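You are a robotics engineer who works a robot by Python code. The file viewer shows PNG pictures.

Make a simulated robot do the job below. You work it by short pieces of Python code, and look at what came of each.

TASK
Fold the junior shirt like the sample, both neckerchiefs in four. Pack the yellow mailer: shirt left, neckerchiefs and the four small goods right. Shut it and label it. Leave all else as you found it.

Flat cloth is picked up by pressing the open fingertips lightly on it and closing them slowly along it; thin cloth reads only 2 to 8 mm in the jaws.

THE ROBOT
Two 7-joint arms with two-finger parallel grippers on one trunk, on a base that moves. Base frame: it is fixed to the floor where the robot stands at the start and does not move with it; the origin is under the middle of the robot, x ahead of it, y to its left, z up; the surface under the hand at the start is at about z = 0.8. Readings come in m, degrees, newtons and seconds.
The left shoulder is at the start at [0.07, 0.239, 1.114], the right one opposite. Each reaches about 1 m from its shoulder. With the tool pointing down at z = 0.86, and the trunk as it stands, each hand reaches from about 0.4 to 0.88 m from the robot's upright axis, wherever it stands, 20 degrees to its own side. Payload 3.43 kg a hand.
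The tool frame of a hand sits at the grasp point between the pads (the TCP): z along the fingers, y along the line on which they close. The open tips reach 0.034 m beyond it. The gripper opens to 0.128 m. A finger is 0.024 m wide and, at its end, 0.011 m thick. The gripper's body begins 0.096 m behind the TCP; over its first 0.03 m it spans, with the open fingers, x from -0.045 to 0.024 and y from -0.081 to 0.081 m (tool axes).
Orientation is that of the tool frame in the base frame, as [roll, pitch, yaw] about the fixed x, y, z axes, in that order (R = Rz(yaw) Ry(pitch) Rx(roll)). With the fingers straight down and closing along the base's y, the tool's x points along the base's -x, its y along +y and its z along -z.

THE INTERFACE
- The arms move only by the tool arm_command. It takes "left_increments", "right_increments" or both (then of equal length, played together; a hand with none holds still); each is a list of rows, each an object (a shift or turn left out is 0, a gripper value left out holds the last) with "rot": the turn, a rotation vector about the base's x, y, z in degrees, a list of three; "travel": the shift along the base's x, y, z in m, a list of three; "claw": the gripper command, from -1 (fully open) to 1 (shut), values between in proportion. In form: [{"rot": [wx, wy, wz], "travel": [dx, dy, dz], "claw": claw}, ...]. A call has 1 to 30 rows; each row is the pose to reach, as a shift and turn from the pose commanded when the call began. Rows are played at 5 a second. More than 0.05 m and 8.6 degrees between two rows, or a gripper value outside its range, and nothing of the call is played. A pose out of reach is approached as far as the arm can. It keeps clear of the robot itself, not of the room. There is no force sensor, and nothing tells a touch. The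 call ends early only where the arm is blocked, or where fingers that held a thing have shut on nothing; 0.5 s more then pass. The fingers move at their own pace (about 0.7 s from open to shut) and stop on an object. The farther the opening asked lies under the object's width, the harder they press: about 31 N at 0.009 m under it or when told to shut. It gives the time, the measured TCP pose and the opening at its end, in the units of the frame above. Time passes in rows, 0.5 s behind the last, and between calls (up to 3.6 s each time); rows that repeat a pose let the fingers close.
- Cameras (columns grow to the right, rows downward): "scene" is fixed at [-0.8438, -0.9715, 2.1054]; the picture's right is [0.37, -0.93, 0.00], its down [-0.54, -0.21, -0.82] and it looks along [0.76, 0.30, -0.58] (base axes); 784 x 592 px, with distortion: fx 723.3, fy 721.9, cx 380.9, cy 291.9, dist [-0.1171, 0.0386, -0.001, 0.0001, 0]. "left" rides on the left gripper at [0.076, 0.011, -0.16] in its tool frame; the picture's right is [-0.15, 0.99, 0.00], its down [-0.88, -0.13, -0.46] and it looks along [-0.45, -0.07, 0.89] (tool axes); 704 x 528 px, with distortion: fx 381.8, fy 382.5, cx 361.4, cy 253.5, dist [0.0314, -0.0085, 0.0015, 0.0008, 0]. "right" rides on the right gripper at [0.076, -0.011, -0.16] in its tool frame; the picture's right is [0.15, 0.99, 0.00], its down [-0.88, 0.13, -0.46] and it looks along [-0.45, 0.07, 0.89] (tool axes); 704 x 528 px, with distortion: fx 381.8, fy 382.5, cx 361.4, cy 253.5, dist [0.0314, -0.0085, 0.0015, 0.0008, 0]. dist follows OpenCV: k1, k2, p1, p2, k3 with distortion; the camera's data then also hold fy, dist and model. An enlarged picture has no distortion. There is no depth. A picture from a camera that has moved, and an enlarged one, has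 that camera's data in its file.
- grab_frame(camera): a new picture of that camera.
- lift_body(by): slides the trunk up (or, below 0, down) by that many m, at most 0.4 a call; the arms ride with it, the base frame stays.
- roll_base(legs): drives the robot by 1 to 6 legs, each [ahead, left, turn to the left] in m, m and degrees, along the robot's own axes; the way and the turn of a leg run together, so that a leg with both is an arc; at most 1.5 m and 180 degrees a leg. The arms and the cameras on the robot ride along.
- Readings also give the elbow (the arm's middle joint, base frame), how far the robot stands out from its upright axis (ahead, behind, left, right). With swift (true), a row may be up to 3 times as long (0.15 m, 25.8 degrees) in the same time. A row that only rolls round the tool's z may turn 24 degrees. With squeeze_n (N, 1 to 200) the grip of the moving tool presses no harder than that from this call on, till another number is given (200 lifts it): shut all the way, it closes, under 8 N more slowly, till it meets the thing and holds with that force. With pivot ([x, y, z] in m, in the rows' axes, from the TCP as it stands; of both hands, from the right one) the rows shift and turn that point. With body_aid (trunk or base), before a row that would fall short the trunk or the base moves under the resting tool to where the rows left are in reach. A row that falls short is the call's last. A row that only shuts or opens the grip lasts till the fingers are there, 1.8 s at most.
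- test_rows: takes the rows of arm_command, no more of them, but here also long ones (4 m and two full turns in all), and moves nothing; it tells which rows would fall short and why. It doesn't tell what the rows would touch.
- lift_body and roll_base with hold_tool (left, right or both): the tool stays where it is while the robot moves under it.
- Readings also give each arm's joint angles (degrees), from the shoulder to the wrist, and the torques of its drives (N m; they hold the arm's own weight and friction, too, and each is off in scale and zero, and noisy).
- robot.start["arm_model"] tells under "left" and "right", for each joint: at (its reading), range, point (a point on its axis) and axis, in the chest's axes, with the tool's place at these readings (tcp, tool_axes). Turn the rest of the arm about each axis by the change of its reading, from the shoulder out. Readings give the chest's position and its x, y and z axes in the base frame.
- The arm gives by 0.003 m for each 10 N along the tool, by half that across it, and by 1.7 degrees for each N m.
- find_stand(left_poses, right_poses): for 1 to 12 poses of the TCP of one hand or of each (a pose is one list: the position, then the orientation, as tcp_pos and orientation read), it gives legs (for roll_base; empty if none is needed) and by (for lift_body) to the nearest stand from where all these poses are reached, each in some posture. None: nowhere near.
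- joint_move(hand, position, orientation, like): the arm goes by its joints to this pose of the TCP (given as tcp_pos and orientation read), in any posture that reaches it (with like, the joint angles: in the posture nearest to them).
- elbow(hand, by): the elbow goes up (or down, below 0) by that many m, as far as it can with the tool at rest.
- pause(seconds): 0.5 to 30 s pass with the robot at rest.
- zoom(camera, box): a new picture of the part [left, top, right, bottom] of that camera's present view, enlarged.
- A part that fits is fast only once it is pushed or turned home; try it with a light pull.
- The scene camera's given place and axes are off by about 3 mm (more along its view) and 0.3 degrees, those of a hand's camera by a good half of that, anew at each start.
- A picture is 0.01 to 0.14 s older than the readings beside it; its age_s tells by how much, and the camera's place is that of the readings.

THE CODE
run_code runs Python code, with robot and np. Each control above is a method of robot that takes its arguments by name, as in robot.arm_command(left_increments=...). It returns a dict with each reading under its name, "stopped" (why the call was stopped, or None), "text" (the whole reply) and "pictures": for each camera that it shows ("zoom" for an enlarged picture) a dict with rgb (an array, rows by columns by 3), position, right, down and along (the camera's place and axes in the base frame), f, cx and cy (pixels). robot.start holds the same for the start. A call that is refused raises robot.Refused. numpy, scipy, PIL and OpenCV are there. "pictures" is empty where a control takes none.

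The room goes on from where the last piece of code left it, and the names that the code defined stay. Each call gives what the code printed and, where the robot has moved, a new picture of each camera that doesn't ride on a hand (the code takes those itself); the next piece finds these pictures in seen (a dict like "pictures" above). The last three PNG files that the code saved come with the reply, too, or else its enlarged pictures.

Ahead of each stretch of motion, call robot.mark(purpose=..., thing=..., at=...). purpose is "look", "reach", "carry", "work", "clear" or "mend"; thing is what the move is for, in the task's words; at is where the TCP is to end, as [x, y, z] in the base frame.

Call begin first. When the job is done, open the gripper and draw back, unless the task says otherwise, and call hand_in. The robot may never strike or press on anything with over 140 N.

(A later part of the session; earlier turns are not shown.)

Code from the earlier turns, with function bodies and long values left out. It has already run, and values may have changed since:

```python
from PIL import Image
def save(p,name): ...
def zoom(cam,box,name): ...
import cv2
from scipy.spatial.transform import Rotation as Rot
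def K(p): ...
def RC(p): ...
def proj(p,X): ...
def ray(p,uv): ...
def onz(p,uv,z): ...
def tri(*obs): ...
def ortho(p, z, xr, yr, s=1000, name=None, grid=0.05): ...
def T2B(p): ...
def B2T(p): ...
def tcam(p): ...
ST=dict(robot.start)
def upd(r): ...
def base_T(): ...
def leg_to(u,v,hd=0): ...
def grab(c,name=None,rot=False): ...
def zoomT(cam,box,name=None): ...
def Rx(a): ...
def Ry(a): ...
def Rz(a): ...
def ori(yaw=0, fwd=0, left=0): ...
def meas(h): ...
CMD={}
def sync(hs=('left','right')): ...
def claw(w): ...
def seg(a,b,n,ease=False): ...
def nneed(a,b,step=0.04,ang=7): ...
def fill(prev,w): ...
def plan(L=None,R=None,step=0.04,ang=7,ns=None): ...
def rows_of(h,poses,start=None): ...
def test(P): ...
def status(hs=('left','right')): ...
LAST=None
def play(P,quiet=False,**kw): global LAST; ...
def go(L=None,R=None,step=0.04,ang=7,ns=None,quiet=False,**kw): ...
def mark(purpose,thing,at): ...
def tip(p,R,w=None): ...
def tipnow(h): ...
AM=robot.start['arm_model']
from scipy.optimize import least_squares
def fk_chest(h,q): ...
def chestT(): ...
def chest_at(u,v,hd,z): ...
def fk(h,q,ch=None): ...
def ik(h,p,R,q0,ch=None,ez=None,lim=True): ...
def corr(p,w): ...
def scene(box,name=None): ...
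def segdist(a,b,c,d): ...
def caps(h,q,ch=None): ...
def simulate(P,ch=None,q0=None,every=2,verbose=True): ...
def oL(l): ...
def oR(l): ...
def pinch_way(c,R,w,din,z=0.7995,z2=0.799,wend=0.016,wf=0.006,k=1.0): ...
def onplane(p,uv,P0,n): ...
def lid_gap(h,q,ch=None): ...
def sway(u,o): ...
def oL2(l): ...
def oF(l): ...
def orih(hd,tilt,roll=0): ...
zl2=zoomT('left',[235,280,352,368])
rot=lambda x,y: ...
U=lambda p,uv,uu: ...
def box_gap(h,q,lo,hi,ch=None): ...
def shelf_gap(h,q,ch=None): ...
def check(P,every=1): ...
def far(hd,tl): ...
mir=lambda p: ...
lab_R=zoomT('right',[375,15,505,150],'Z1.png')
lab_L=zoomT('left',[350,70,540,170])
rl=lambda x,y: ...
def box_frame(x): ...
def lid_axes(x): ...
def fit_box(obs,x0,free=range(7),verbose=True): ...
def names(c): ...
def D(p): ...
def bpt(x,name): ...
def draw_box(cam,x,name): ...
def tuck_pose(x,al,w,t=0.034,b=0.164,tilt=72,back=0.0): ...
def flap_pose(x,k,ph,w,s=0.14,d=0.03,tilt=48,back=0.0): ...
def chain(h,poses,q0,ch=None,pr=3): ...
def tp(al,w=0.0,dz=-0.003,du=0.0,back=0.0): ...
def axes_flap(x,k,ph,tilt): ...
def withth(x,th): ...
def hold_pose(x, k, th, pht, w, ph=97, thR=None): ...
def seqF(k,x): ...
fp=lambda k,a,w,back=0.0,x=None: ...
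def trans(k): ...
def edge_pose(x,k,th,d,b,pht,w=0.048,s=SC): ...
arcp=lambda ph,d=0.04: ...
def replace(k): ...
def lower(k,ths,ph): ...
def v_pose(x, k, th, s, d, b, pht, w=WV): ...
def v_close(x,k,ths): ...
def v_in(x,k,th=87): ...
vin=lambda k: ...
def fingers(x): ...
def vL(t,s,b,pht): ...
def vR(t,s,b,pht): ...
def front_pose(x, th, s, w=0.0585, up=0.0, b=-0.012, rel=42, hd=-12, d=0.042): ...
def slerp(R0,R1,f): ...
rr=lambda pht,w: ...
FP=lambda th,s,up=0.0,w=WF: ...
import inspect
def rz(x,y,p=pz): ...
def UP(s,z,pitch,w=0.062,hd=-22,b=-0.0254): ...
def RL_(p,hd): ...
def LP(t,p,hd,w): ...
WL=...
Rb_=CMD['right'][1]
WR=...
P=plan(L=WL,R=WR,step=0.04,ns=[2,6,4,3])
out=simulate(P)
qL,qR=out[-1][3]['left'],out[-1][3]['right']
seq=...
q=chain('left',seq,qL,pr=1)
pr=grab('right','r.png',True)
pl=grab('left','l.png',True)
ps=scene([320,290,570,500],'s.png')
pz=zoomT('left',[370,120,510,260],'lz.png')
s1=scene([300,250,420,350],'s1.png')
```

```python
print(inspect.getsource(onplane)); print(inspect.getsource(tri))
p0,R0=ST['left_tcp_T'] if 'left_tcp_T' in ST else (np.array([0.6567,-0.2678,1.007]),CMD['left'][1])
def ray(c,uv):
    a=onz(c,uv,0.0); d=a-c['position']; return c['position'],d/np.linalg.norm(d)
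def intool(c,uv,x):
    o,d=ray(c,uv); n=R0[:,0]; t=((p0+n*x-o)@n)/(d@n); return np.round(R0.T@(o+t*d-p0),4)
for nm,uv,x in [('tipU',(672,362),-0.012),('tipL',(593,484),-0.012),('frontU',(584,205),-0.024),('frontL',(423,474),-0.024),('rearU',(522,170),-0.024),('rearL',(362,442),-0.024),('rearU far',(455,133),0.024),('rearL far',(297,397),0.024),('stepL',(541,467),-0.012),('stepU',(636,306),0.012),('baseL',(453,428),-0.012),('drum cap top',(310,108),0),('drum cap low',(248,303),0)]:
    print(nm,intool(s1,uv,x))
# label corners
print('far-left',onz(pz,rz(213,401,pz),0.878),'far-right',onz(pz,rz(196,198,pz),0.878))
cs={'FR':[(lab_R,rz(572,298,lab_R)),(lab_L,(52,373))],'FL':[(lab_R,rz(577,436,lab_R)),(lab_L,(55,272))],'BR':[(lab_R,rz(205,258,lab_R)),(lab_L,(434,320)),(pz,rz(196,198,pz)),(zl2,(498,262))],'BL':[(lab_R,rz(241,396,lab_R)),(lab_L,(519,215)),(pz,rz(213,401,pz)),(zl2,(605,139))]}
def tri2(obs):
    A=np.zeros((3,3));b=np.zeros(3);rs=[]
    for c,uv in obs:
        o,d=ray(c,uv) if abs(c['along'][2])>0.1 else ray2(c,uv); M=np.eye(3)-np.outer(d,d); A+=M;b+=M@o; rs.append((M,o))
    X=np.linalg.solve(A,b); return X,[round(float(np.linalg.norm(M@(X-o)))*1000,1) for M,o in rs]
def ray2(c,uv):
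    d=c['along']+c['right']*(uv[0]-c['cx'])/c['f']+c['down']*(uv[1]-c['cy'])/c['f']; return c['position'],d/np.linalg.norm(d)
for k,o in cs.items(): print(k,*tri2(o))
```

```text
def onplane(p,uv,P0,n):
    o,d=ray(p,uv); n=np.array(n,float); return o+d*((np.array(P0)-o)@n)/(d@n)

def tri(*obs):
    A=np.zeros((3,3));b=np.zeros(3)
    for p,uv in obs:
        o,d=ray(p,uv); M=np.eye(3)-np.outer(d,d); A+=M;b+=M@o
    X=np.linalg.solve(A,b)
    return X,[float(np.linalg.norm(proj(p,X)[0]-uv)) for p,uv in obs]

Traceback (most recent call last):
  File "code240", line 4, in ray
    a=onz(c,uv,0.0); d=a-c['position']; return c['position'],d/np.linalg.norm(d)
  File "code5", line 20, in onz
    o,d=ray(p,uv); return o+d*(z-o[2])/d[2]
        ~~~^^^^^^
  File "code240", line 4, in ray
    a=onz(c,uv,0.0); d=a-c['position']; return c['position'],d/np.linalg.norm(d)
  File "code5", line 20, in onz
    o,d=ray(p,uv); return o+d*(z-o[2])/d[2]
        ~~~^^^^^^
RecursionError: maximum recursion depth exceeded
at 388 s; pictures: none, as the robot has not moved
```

```python
def ray(p,uv):
    n=cv2.undistortPoints(np.array([[uv]],float),K(p),D(p))[0,0]
    d=RC(p).T@np.array([n[0],n[1],1]); return np.array(p['position'],float),d/np.linalg.norm(d)
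ph,Rh=np.array([0.6567,-0.2678,1.007]),CMD['left'][1]
def intool(c,uv,x):
    return np.round(Rh.T@(onplane(c,uv,ph+Rh[:,0]*x,Rh[:,0])-ph),4)
for nm,uv,x in [('tipU',(669,364),-0.012),('tipL',(593,484),-0.012),('frontU',(584,205),-0.024),('frontL',(423,474),-0.024),('rearU',(522,170),-0.024),('rearL',(362,442),-0.024),('rearU far',(455,133),0.024),('rearL far',(297,397),0.024),('stepL',(541,467),-0.012),('stepU',(636,306),0.012),('baseL',(453,428),-0.012),('drum cap top',(310,108),0),('drum cap low',(248,303),0)]:
    print(nm,intool(s1,uv,x))
print('far-left',onz(pz,rz(213,401,pz),0.878),'far-right',onz(pz,rz(196,198,pz),0.878))
cs={'FR':[(lab_R,rz(572,298,lab_R)),(lab_L,(52,373))],'FL':[(lab_R,rz(577,436,lab_R)),(lab_L,(55,272))],'BR':[(lab_R,rz(205,258,lab_R)),(lab_L,(434,320)),(pz,rz(196,198,pz)),(zl2,(498,262))],'BL':[(lab_R,rz(241,396,lab_R)),(lab_L,(519,215)),(pz,rz(213,401,pz)),(zl2,(605,139))]}
for k,o in cs.items(): print(k,*tri(*o))
```

```text
tipU [-0.012   0.0252  0.0363]
tipL [-0.012  -0.0363  0.0322]
frontU [-0.024   0.0644 -0.0968]
frontL [-0.024  -0.0632 -0.0992]
rearU [-0.024   0.0634 -0.1461]
rearL [-0.024  -0.0622 -0.1468]
rearU far [ 0.024   0.0633 -0.1331]
rearL far [ 0.024  -0.0619 -0.1354]
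stepL [-0.012  -0.0399 -0.0095]
stepU [0.012  0.0398 0.027 ]
baseL [-0.012  -0.0419 -0.0803]
drum cap top [ 0.      0.0419 -0.2519]
drum cap low [ 0.     -0.0352 -0.2244]
far-left [ 0.9682 -0.3452  0.878 ] far-right [ 0.9706 -0.4202  0.878 ]
FR [ 0.8634 -0.4283  0.878 ] [5.201944979293103, 5.4082723634057315]
FL [ 0.8611 -0.3494  0.8767] [5.554051741349094, 7.714241095676749]
BR [ 0.9764 -0.4235  0.8773] [10.59103077518294, 0.9764774705590298, 7.156231343441292, 7.204166127094381]
BL [ 0.9737 -0.3475  0.8771] [10.561571045415947, 3.0319565413330096, 6.8682536887547325, 7.454307705916024]
at 388 s; pictures: none, as the robot has not moved
```

```python
WL=[LP((0.70,-0.27,0.985),42,-4,0.048),LP((0.75,-0.30,0.972),35,-1,0.044),LP((0.815,-0.375,0.935),24,2,0.04),LP((0.847,-0.389,0.888),16,2,0.036)]
WR=[tip((0.655,-0.49,0.915),Rb_,0.10),tip((0.69,-0.60,0.965),ori(20,8,8),0.07),tip((0.735,-0.655,0.98),ori(38,10,18),0.06),tip((0.74,-0.66,0.98),ori(40,10,20),0.06)]
P=plan(L=WL,R=WR,step=0.04,ns=[2,4,4,3]); test(P); out=simulate(P,every=1)
for o in out[-4:]: print(box_gap('left',o[3]['left'],[0.365,-0.68,0.8],[0.632,-0.26,0.88]),shelf_gap('right',o[3]['right']))
pp,RR,_=P['right'][-1]
cpos=pp+RR@[0.076,-0.011,-0.16]; d=np.array([0.875,-0.39,0.877])-cpos; dt=RR.T@d
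print('label in right cam px',361+382*(dt@[0.15,0.99,0])/(dt@[-0.45,0.07,0.89]),253+382*(dt@[-0.88,0.13,-0.46])/(dt@[-0.45,0.07,0.89]))
```

```text
every row is in reach
0 gap 0.101 ('body', 'body') [0, 0] [ 91.  49. -78. 129.  54. -86. -17.] [ 100.   16.  -97.   94.  -85.   84. -103.]
1 gap 0.093 ('body', 'body') [0, 0] [ 91.  49. -79. 128.  51. -85. -17.] [ 103.   17.  -95.   93.  -83.   86. -104.]
2 gap 0.110 ('body', 'body') [0, 0] [ 90.  47. -79. 127.  48. -85. -15.] [ 103.   21.  -94.   95.  -83.   86. -112.]
3 gap 0.131 ('body', 'body') [0, 0] [ 89.  45. -80. 126.  44. -85. -14.] [ 103.   25.  -93.   96.  -83.   85. -119.]
4 gap 0.154 ('body', 'body') [0, 0] [ 88.  44. -81. 124.  41. -85. -13.] [ 104.   29.  -92.   96.  -82.   85. -127.]
5 gap 0.180 ('body', 'body') [0, 0] [ 87.  42. -82. 123.  38. -85. -12.] [ 104.   33.  -90.   95.  -82.   85. -136.]
6 gap 0.183 ('body', 'body') [0, 0] [ 85.  39. -83. 121.  32. -85. -10.] [ 103.   35.  -89.   94.  -81.   84. -143.]
7 gap 0.187 ('body', 'body') [0, 0] [ 84.  36. -84. 118.  27. -85.  -8.] [ 102.   37.  -88.   93.  -81.   83. -151.]
8 gap 0.193 ('body', 'body') [0, 0] [ 82.  32. -86. 115.  21. -85.  -6.] [ 101.   39.  -87.   91.  -80.   82. -159.]
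9 gap 0.201 ('body', 'body') [0, 0] [ 81.  29. -87. 111.  16. -85.  -4.] [ 100.   40.  -85.   88.  -79.   81. -167.]
10 gap 0.207 ('body', 'body') [0, 0] [ 79.  28. -89. 109.  11. -83.  -2.] [ 100.   41.  -85.   88.  -78.   81. -168.]
11 gap 0.206 ('body', 'fing') [0, 0] [ 77.  27. -90. 107.   6. -81.  -1.] [  99.   41.  -85.   88.  -78.   80. -169.]
12 gap 0.201 ('body', 'fing') [0, 0] [ 75.  26. -91. 104.   1. -79.   1.] [  99.   41.  -85.   87.  -78.   80. -170.]
(0.031, 'body') (0.092, 'body')
(0.013, 'body') (0.092, 'body')
(0.003, 'body') (0.092, 'body')
(0.007, 'body') (0.091, 'body')
label in right cam px 413.7375730662021 319.6319725232372
at 388 s; pictures: scene
```

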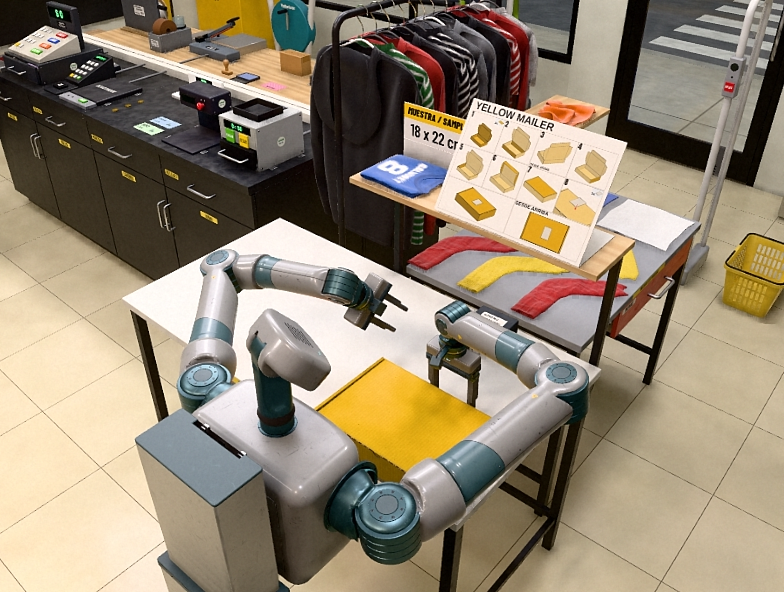

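```python
print(AM['right']['range'][6])
WL[2]=LP((0.825,-0.375,0.935),24,2,0.04)
WR=[tip((0.655,-0.49,0.915),Rb_,0.10),tip((0.69,-0.60,0.965),ori(16,8,8),0.07),tip((0.74,-0.645,0.975),ori(30,10,20),0.06),tip((0.745,-0.65,0.975),ori(32,10,22),0.06)]
P=plan(L=WL,R=WR,step=0.04,ns=[2,4,4,3]); r=test(P)
if 'every row' in r['text']:
    mark('reach','label',WL[-1][0])
    play(P)
    pr=grab('right','r.png',True); pl=grab('left','l.png',True)
    ps=scene([380,260,560,410],'s.png')
```

```text
[-172.0, 172.0]
every row is in reach
left tcp [ 0.8149 -0.3897  0.8966] err mm [ 0.5  0.5 -0.8] rot err [0.1 0.4 0. ] w 0.0374 q [75.5, 26.6, -91.6, 104.7, 1.0, -79.5, 1.5] tq [19.04, 0.27, 10.18, 2.97, -1.72, 0.26, -0.09]
right tcp [ 0.7384 -0.6616  1.0063] err mm [-0.7  0.9  0.3] rot err [-0.  -0.1  0.1] w 0.0599 q [98.1, 40.9, -83.6, 88.0, -77.7, 78.5, -161.7] tq [27.06, -2.05, 9.52, -0.36, 0.09, -0.55, 0.01]
t 391.7 chest z 1.1003
at 392 s; pictures: scene, r.png, l.png, s.png
```

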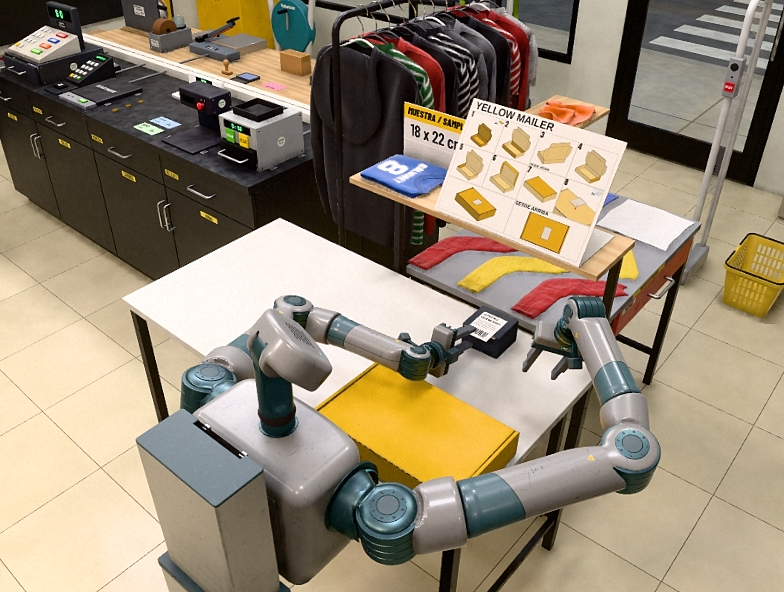

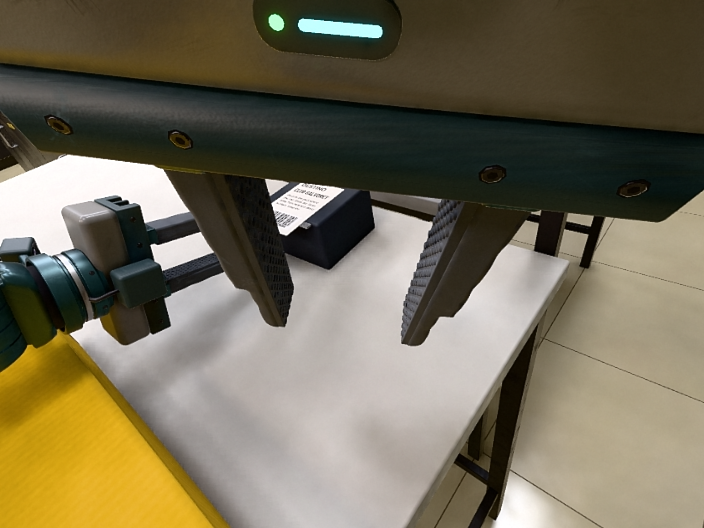

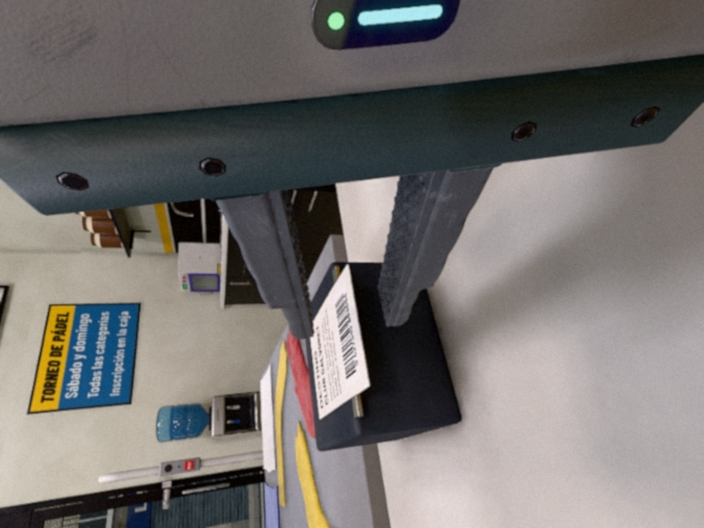

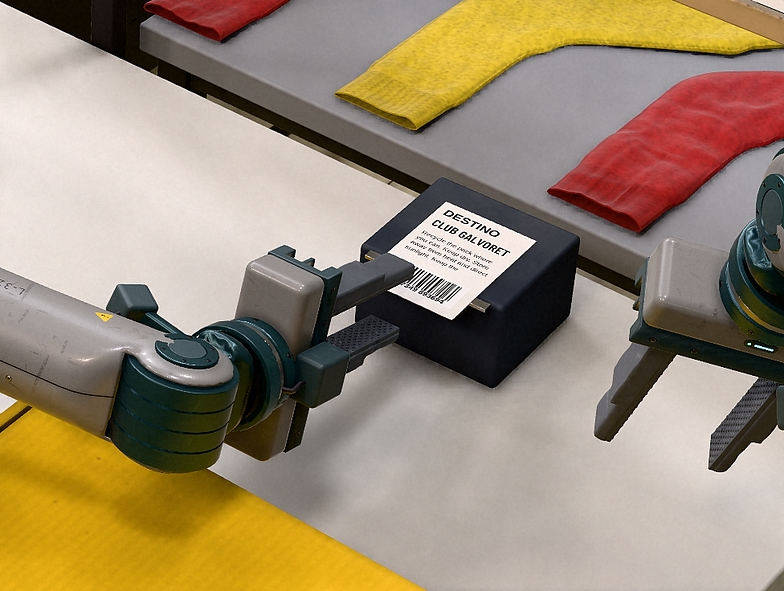

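```python
pz=zoomT('left',[270,90,450,290],'lz.png'); Image.fromarray(pz['rgb'][::-1,::-1]).save('lz.png')
pzr=zoomT('right',[350,270,460,360],'rz.png'); Image.fromarray(pzr['rgb'][::-1,::-1]).save('rz.png')
s1=scene([450,295,525,360],'s1.png'); print(pz['rgb'].shape,pzr['rgb'].shape,pz['position'])
```

```text
(525, 704, 3) (525, 704, 3) [ 0.6616 -0.3195  0.9529]
at 392 s; pictures: lz.png, rz.png, s1.png
```

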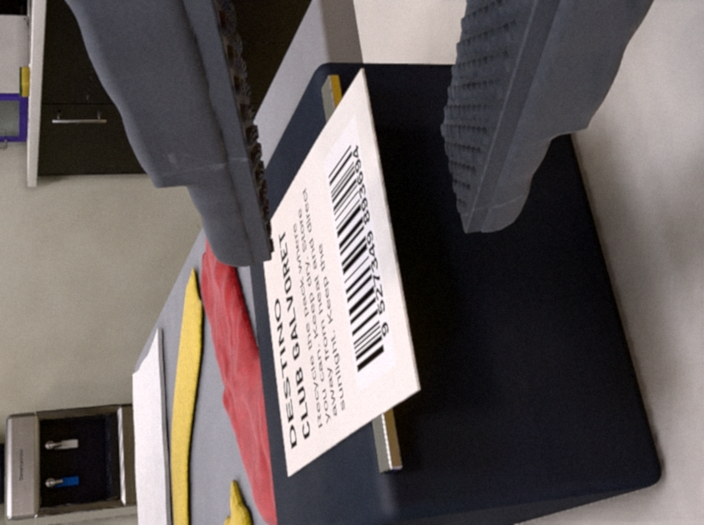

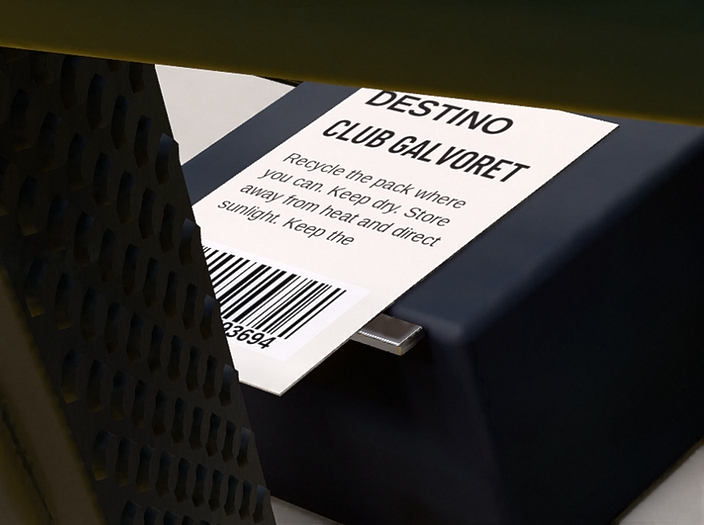

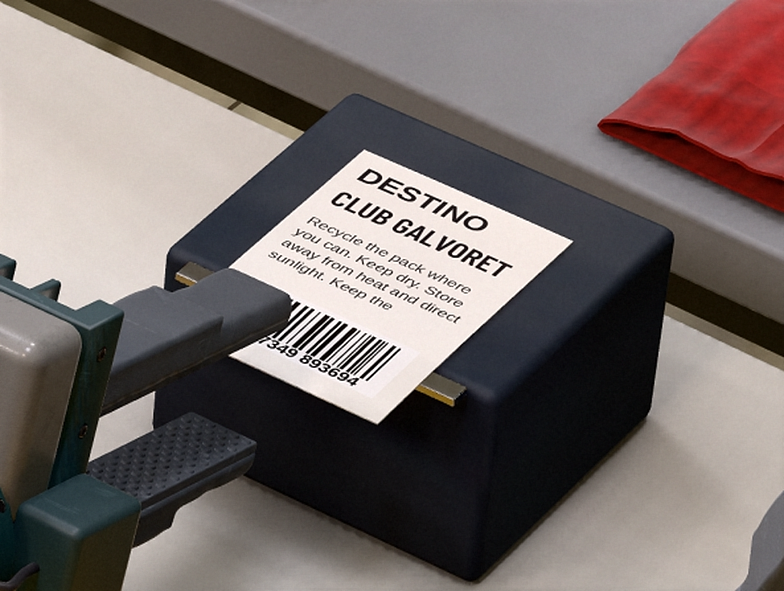

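```python
print('FR',tri((pz,rz(362,69,pz)),(pzr,rz(279,393,pzr))), tri((pz,rz(362,69,pz)),(pzr,rz(279,393,pzr)),(s1,(378,424))))
print('lipR top front',tri((pz,rz(332,76,pz)),(pzr,rz(402,344,pzr))),tri((pz,rz(332,76,pz)),(pzr,rz(402,344,pzr)),(s1,(454,398))))
print('FL',tri((pz,rz(419,390,pz)),(lab_L,(55,272))), 'BL',tri((pz,rz(288,476,pz)),(s1,(364,150))),'BR',tri((pzr,rz(619,124,pzr)),(s1,(573,240))))
for z in (0.876,0.877,0.878): print(z,[onz(pz,rz(*xy,pz),z) for xy in [(362,69),(419,390),(288,476)]],onz(pzr,rz(279,393,pzr),z))
print('lipL',tri((pz,rz(391,470,pz)),(s1,(176,272))))
print('finger tips',tri((pz,rz(452,180,pz)),(s1,(256,441))), 'model', CMD['left'][0]+CMD['left'][1]@[-0.012,-0.0187,0.034])
```

```text
FR (array([ 0.868 , -0.4289,  0.872 ]), [1.8997799753272786, 2.237915103027999]) (array([ 0.8673, -0.4282,  0.872 ]), [2.1624335225512175, 5.52951331445397, 4.004733881543627])
lipR top front (array([ 0.8937, -0.4401,  0.8712]), [2.7170980060680896, 3.532836265420528]) (array([ 0.8928, -0.439 ,  0.8713]), [3.6831283151577945, 6.942913903823373, 5.340898187019093])
FL (array([ 0.8591, -0.3505,  0.875 ]), [4.990215216009911, 4.189340105495174]) BL (array([ 0.978 , -0.3476,  0.8729]), [1.7073534595645083, 1.479697808499718]) BR (array([ 0.9861, -0.4212,  0.8694]), [4.7676103025010255, 3.316399635661891])
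0.876 [array([ 0.8568, -0.4232,  0.876 ]), array([ 0.854 , -0.3495,  0.876 ]), array([ 0.9672, -0.3463,  0.876 ])] [ 0.8652 -0.4336  0.876 ]
0.877 [array([ 0.8542, -0.4218,  0.877 ]), array([ 0.8515, -0.3491,  0.877 ]), array([ 0.9632, -0.346 ,  0.877 ])] [ 0.8643 -0.4349  0.877 ]
0.878 [array([ 0.8517, -0.4205,  0.878 ]), array([ 0.849 , -0.3487,  0.878 ]), array([ 0.9593, -0.3456,  0.878 ])] [ 0.8635 -0.4362  0.878 ]
lipL (array([ 0.8885, -0.3383,  0.8718]), [1.134758829013357, 0.7092995930701064])
finger tips (array([ 0.8522, -0.3943,  0.859 ]), [8.452426872737192, 6.11013049990897]) model [ 0.8423 -0.4012  0.87  ]
at 392 s; pictures: none, as the robot has not moved
```

```python
ph=B2T(ST['left_tcp_pos']); Rh=Rz(19.3)@Rot.from_euler('xyz',ST['left_orientation'],degrees=True).as_matrix(); print(ph,np.round(Rh,3))
for sy in(1,-1):
    for sx in (1,-1):
        X=ph+Rh@[0.012*sx,0.0187*sy,0.034]; uv=proj(pz,X)[0]; print(sy,sx,X,np.round(rz(*uv,pz)),np.round(proj(s1,X)[0]))
def labpt(x,k):
    a={'FR':(0,-.5),'FL':(0,.5),'BR':(1,-.5),'BL':(1,.5)}[k]
    return np.array([x[0],x[1],x[2]])+Rz(x[3])@[a[0]*x[4],a[1]*x[5],a[0]*x[6]]
OB=[(lab_R,rz(572,298,lab_R),'FR'),(lab_R,rz(577,436,lab_R),'FL'),(lab_R,rz(205,258,lab_R),'BR'),(lab_R,rz(241,396,lab_R),'BL'),
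(lab_L,(52,373),'FR'),(lab_L,(55,272),'FL'),(lab_L,(434,320),'BR'),(lab_L,(519,215),'BL'),(zl2,(498,262),'BR'),(zl2,(605,139),'BL'),
(pz,rz(362,69,pz),'FR'),(pz,rz(419,390,pz),'FL'),(pz,rz(288,476,pz),'BL'),(pzr,rz(279,393,pzr),'FR'),(pzr,rz(619,124,pzr),'BR'),(s1,(378,424),'FR'),(s1,(364,150),'BL'),(s1,(573,240),'BR')]
def ff(x,ob):
    return np.concatenate([(proj(c,labpt(x,k))[0]-uv)/c['f']*np.linalg.norm(labpt(x,k)-c['position'])*1000 for c,uv,k in ob])
for nm,ob in(('all',OB),('new',OB[10:]),('old',OB[:10])):
    s=least_squares(ff,[0.863,-0.389,0.876,2,0.114,0.076,0],args=(ob,),x_scale=[.01,.01,.01,2,.01,.01,.01]); print(nm,s.x,np.round(s.fun.reshape(-1,2),1).tolist())
```

```text
[ 0.8149 -0.3897  0.8966] [[-0.035  0.282  0.959]
 [ 0.999  0.008  0.034]
 [ 0.002  0.959 -0.282]]
1 1 [ 0.8523 -0.3764  0.905 ] [265. 264.] [218. 291.]
1 -1 [ 0.8532 -0.4004  0.9049] [253. 155.] [286. 322.]
-1 1 [ 0.8418 -0.3767  0.8691] [449. 238.] [190. 401.]
-1 -1 [ 0.8426 -0.4007  0.869 ] [428. 132.] [258. 433.]
all [ 0.8626 -0.3902  0.8759  1.6646  0.1133  0.0784  0.0012] [[-1.7, 3.1], [-1.8, 2.1], [-2.4, 3.5], [-2.4, 2.3], [1.7, -1.8], [2.2, -0.2], [-0.0, 0.9], [1.6, 0.6], [1.3, -0.1], [2.4, -0.6], [2.9, 2.2], [2.9, 0.0], [3.2, 0.4], [3.8, 0.3], [4.0, 0.5], [0.5, -1.1], [-1.6, -2.4], [0.7, -0.8]]
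new [ 0.866  -0.3898  0.8719  2.0975  0.115   0.0768  0.0004] [[-0.0, -0.6], [0.2, 0.3], [-0.6, -0.2], [0.9, -0.7], [1.3, -0.8], [1.2, -0.2], [0.3, -0.8], [1.2, -0.3]]
old [ 0.8624 -0.3891  0.8774  1.7761  0.1132  0.0769  0.0007] [[-1.7, 0.3], [-1.9, 0.1], [-2.6, 1.0], [-2.5, 0.7], [1.8, -0.8], [2.1, 1.3], [0.4, 1.3], [1.4, 1.6], [1.7, 0.2], [2.2, 0.2]]
at 392 s; pictures: none, as the robot has not moved
```

```python
W=[LP((0.864,-0.3895,0.880),15.5,2,0.032),LP((0.885,-0.3895,0.8738),15,2,0.02)]
P=plan(L=W,ns=[2,2]); r=test(P)
if 'every row' in r['text']:
    mark('reach','label',W[-1][0]); play(P)
    pz=zoomT('left',[270,90,450,290],'lz.png'); Image.fromarray(pz['rgb'][::-1,::-1]).save('lz.png')
    s1=scene([450,295,525,360],'s1.png')
    ps=scene([380,260,560,410],'s.png')
```

```text
every row is in reach
left tcp [ 0.853  -0.3904  0.8816] err mm [ 0.8  0.2 -1. ] rot err [0.1 0.6 0. ] w 0.0204 q [74.5, 24.5, -91.3, 96.3, -0.7, -73.3, 1.7] tq [19.02, -0.03, 10.31, 2.46, -1.82, 0.25, -0.03]
t 393.0 chest z 1.1003
at 393 s; pictures: scene, lz.png, s1.png, s.png
```

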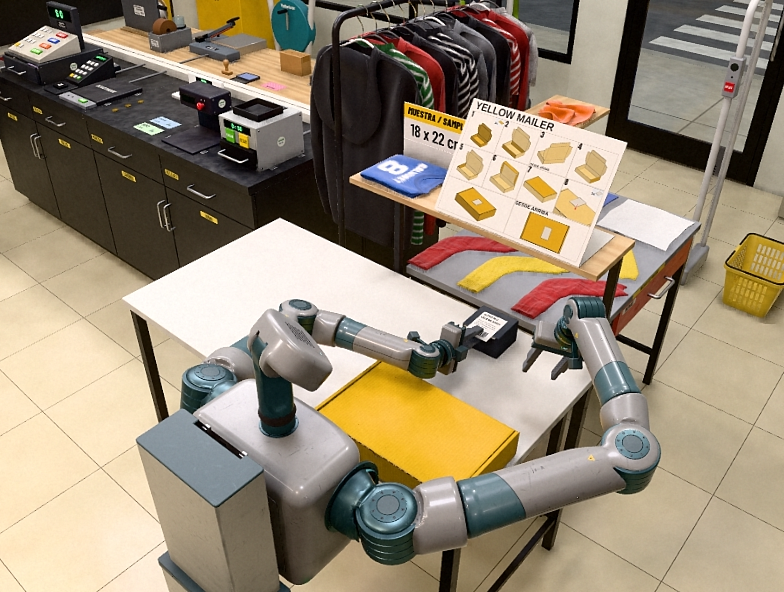

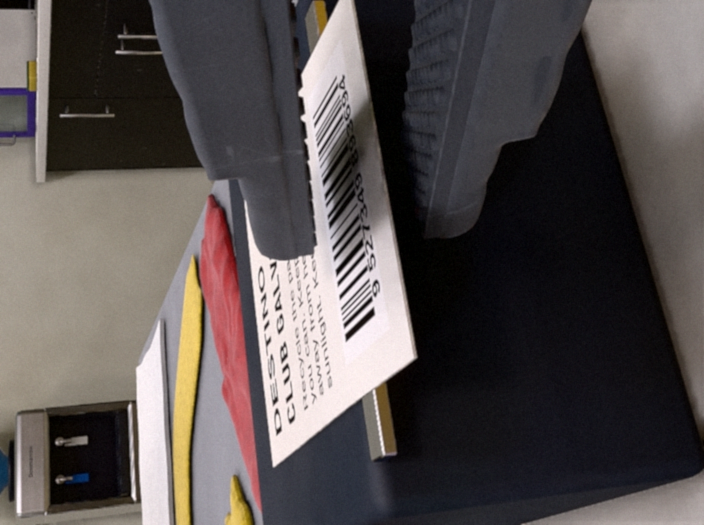

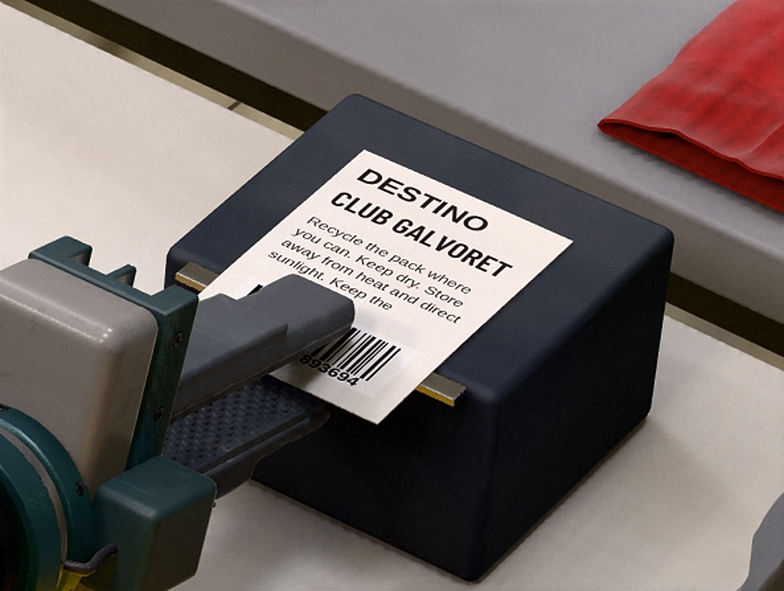

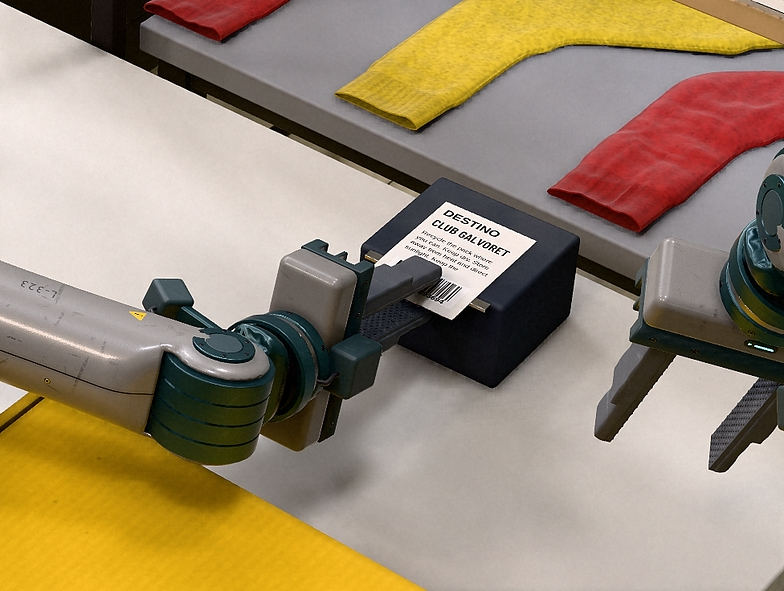

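```python
mark('work','label',CMD['left'][0])
go(L=[(None,None,0.0)],ns=[1],squeeze_n=12)
print(LAST['text'][:300])
pz=zoomT('left',[270,90,450,290],'lz.png'); Image.fromarray(pz['rgb'][::-1,::-1]).save('lz.png')
s1=scene([450,295,525,360],'s1.png')
```

```text
left tcp [ 0.8532 -0.3907  0.8881] err mm [ 1.  -0.   5.5] rot err [ 0.  -0.8  0. ] w 0.0004 q [74.4, 24.5, -91.2, 96.2, -2.1, -73.3, 2.1] tq [13.58, -0.09, 5.76, 1.81, 1.6, 0.26, 0.0]
t 394.2 chest z 1.1004
time_s: 394.2
left_tcp_pos: [0.6761, -0.6507, 0.8881]
left_orientation: [104.2, 0.0, 72.7]
left_width: 0.0004
left_joint angles: [74.4, 24.5, -91.2, 96.2, -2.1, -73.3, 2.1]
left_joint torques: [13.58, -0.09, 5.76, 1.81, 1.6, 0.26, 0.0]
left_elbow: [0.432, -0.247, 0.992]
right_tcp_pos: [0.4776, -0.86
at 394 s; pictures: scene, lz.png, s1.png
```

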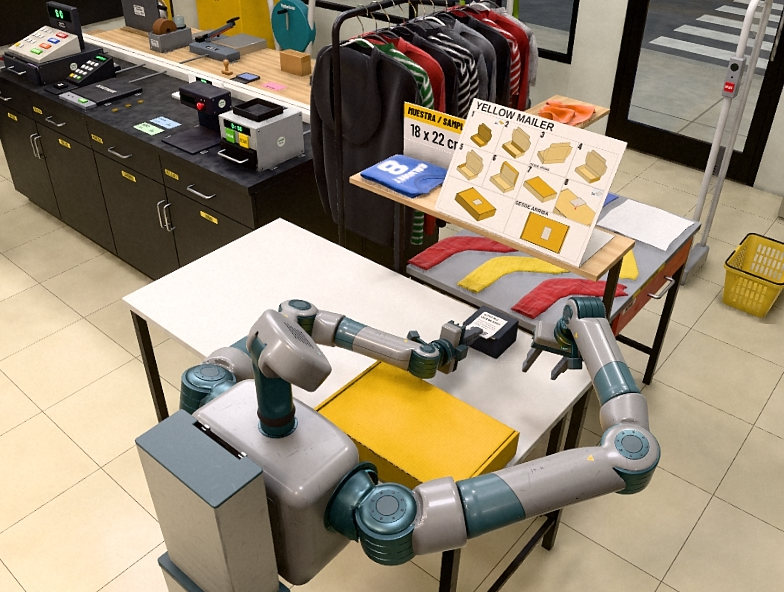

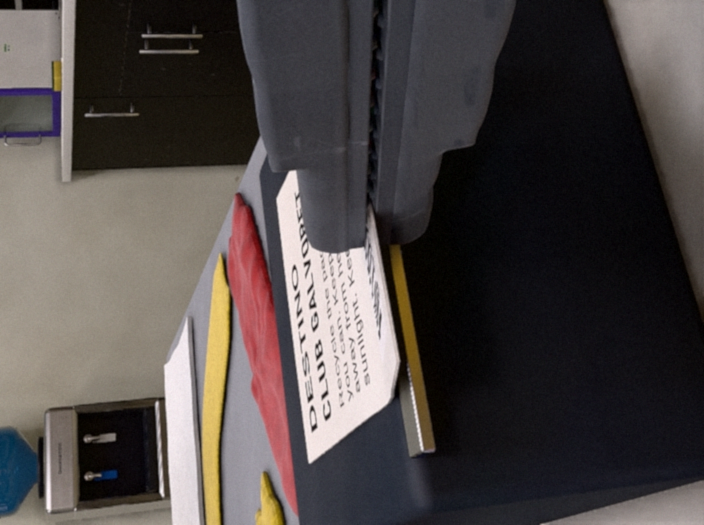

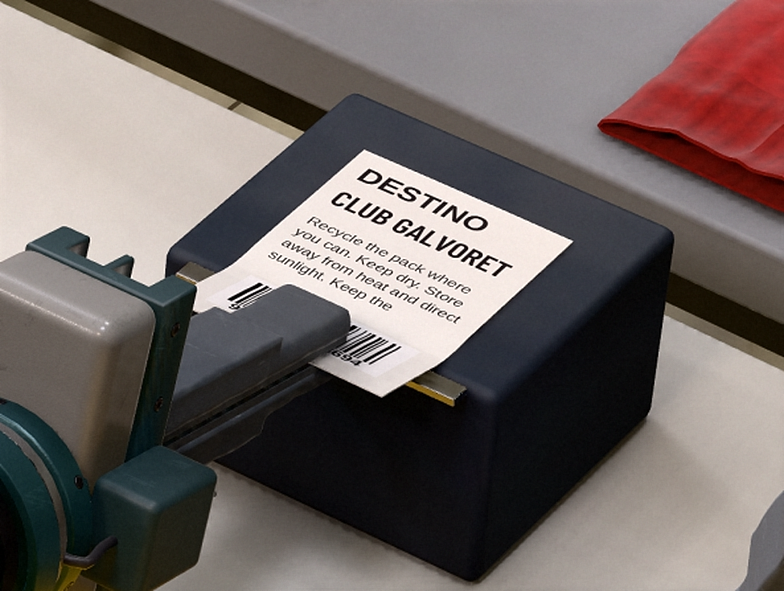

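```python
W=[LP((0.8855,-0.3895,0.882),15.5,2,0.0),LP((0.888,-0.3895,0.893),19,2,0.0),LP((0.894,-0.3893,0.904),23,2,0.0)]
P=plan(L=W,ns=[1,2,2]); r=test(P)
if 'every row' in r['text']:
    mark('work','label',W[-1][0]); play(P)
    pz=zoomT('left',[270,90,450,290],'lz.png'); Image.fromarray(pz['rgb'][::-1,::-1]).save('lz.png')
    s1=scene([450,290,525,355],'s1.png')
```

```text
every row is in reach
left tcp [ 0.8635 -0.3906  0.9167] err mm [ 0.8 -0.2 -0.6] rot err [ 0.1  0.6 -0.1] w 0.0004 q [80.4, 24.3, -89.1, 95.0, 14.7, -72.8, -5.1] tq [20.32, -0.02, 10.77, 1.73, -1.57, 0.36, -0.13]
t 395.8 chest z 1.0996
at 396 s; pictures: scene, lz.png, s1.png
```

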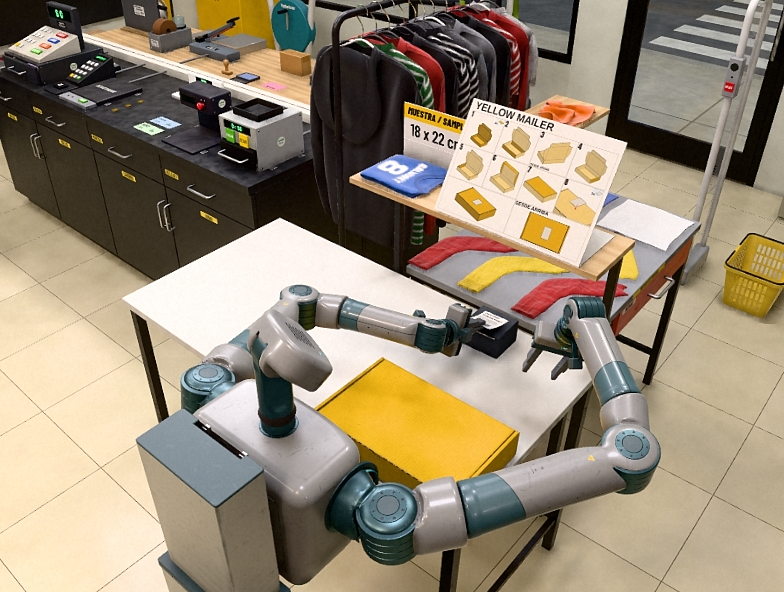

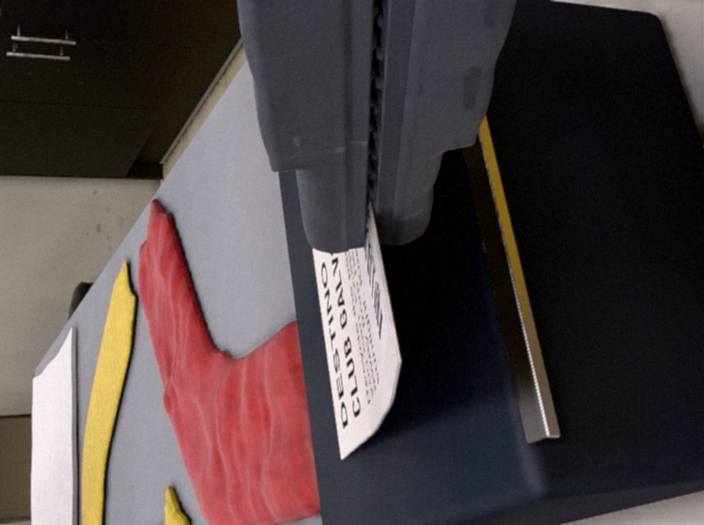

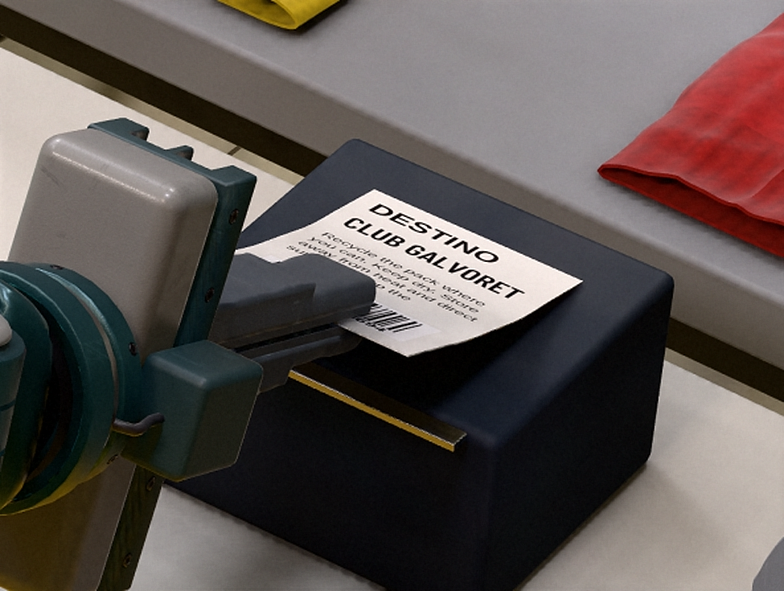

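```python
pS=grab('scene'); im=pS['rgb'].copy()
for u in(-0.7,-0.55,-0.4,-0.27):
    print(u,[np.round(proj(pS,[u,v,z])[0]).astype(int).tolist() for v in(-0.8,-0.48,-0.16) for z in (0,1.0)])
print(robot.start['text'][:1500])
sc=scene([310,340,540,520],'s.png')
```

```text
-0.7 [[152, 1145], [-34, 1082], [70, 989], [-135, 838], [2, 871], [-206, 676]]
-0.55 [[215, 1054], [94, 938], [128, 925], [-26, 750], [57, 821], [-110, 612]]
-0.4 [[268, 982], [192, 834], [180, 869], [64, 677], [106, 775], [-27, 558]]
-0.27 [[310, 927], [264, 759], [221, 826], [133, 621], [146, 739], [37, 515]]
time_s: 0.0
left_tcp_pos: [0.7082, 0.1507, 1.0186]
left_orientation: [179.9, -0.1, -180.0]
left_width: 0.128
left_joint angles: [103.2, 24.1, -90.8, 73.2, 100.1, -97.8, 49.7]
left_joint torques: [20.57, -0.77, 9.45, -0.51, -0.4, 0.21, -0.03]
left_elbow: [0.4641, 0.385, 1.206]
right_tcp_pos: [0.4438, -0.2771, 1.0165]
right_orientation: [179.9, 0.0, 179.9]
right_width: 0.128
right_joint angles: [109.7, 57.8, -88.5, 129.1, -70.5, 97.2, -107.2]
right_joint torques: [18.21, -5.0, 7.74, -2.44, 0.07, -0.03, 0.01]
right_elbow: [0.31, -0.585, 1.2009]
trunk travel left (down, up): [-0.594, 0.346]
robot x, y, heading: [-0.0028, 0.0019, -0.2]
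stands out: [0.76, 0.3, 0.46, 0.66]
chest position: [0.0047, -0.0009, 1.1139]
chest axes: [[1.0, 0.0, -0.0042], [0.0, 1.0, 0.0008], [0.0042, -0.0008, 1.0]]
at 396 s; pictures: s.png
```

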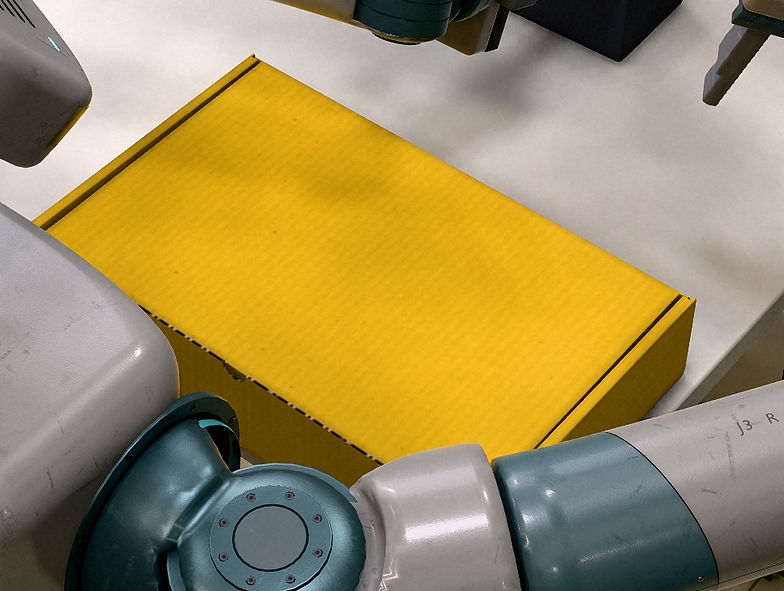

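```python
print('box',onz(sc,(253,55),0.881),onz(sc,(696,300),0.881),onz(sc,(150,313),0.88),onz(sc,(378,462),0.88),onz(sc,(235,370),0.88))
W=[LP((0.885,-0.392,0.94),22,2,0.0),LP((0.83,-0.42,0.958),21,1.5,0.0),LP((0.70,-0.470,0.96),20,0.2,0.0)]
P=plan(L=W,ns=[2,2,4]); r=test(P); out=simulate(P)
if 'every row' in r['text'] and min(o[1][0] for o in out)>0.02:
    mark('carry','label',W[-1][0]); play(P)
    pl=grab('left','l.png',True); pr=grab('right','r.png',True)
    ps=scene([380,260,560,410],'s.png')
```

```text
box [ 0.6277 -0.2624  0.881 ] [ 0.6275 -0.6799  0.881 ] [ 0.3644 -0.3894  0.88  ] [ 0.3639 -0.5957  0.88  ] [ 0.3632 -0.4705  0.88  ]
every row is in reach
1 gap 0.185 ('body', 'fing') [0] [ 82.  24. -88.  97.  16. -75.  -6.] [  98.   41.  -84.   88.  -78.   78. -162.]
3 gap 0.156 ('body', 'body') [0] [ 83.  24. -88. 107.  15. -85.  -3.] [  98.   41.  -84.   88.  -78.   78. -162.]
5 gap 0.141 ('body', 'body') [0] [ 82.  22. -89. 117.  13. -96.   0.] [  98.   41.  -84.   88.  -78.   78. -162.]
7 gap 0.147 ('body', 'body') [0] [  82.   17.  -90.  126.   12. -108.    3.] [  98.   41.  -84.   88.  -78.   78. -162.]
left tcp [ 0.6691 -0.4699  0.9708] err mm [ 1.   0.3 -0.8] rot err [0.4 0.4 0. ] w 0.0004 q [82.1, 17.5, -89.6, 126.1, 13.0, -108.0, 3.3] tq [16.82, -0.91, 9.45, 1.89, -1.57, 0.1, -0.07]
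t 397.9 chest z 1.0999
at 398 s; pictures: scene, l.png, r.png, s.png
```

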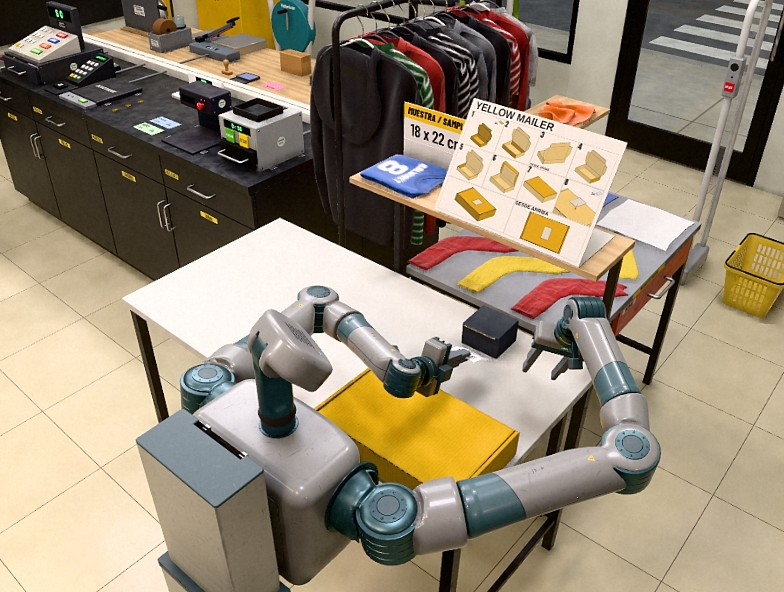

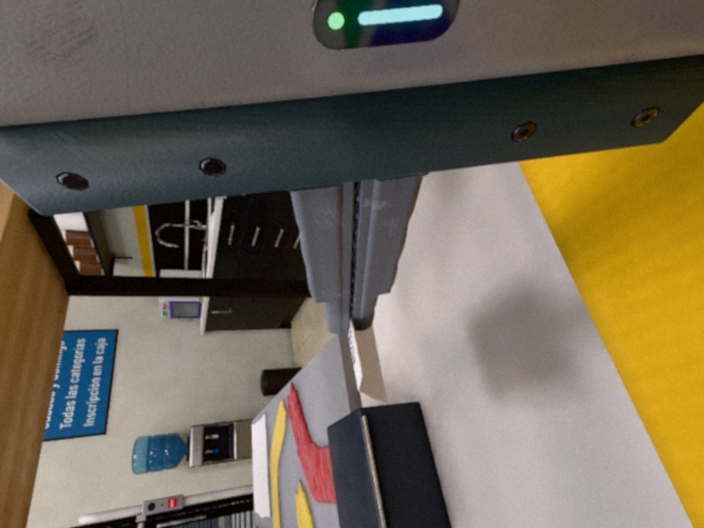

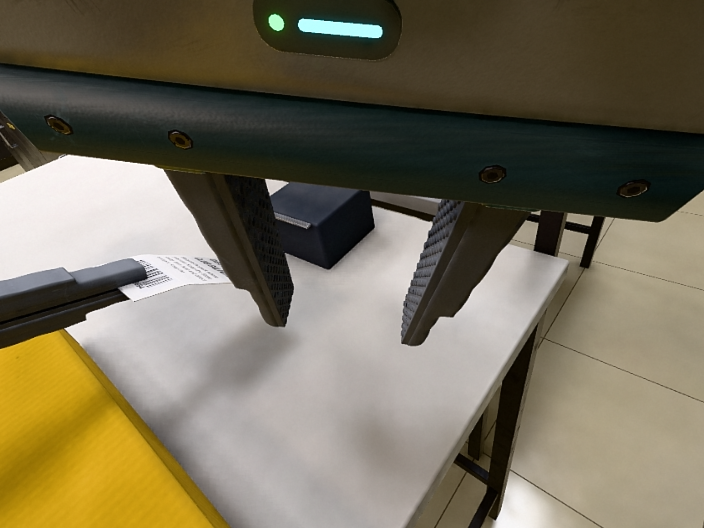

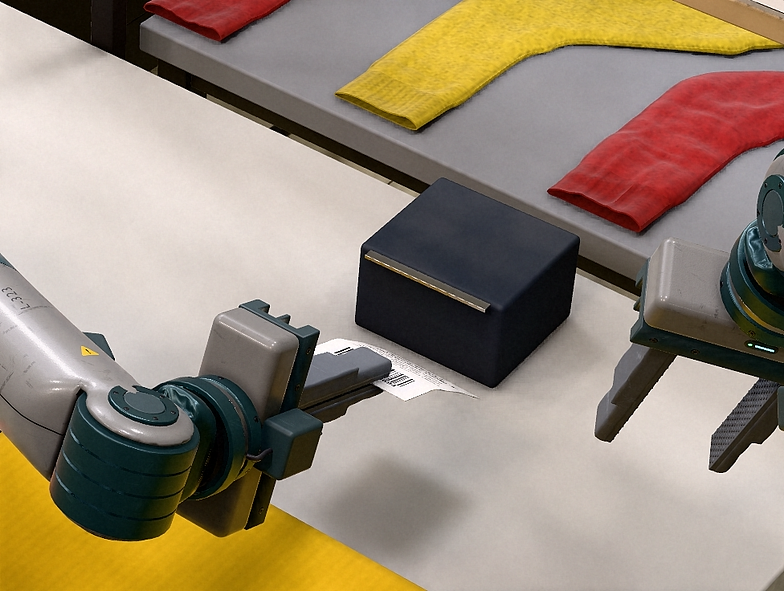

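```python
pz=zoomT('left',[280,100,420,240],'lz.png'); Image.fromarray(pz['rgb'][::-1,::-1]).save('lz.png')
pzr=zoomT('right',[440,200,610,300],'rz.png'); Image.fromarray(pzr['rgb'][::-1,::-1]).save('rz.png')
s1=scene([440,325,500,370],'s1.png')
```

```text
at 398 s; pictures: lz.png, rz.png, s1.png
```

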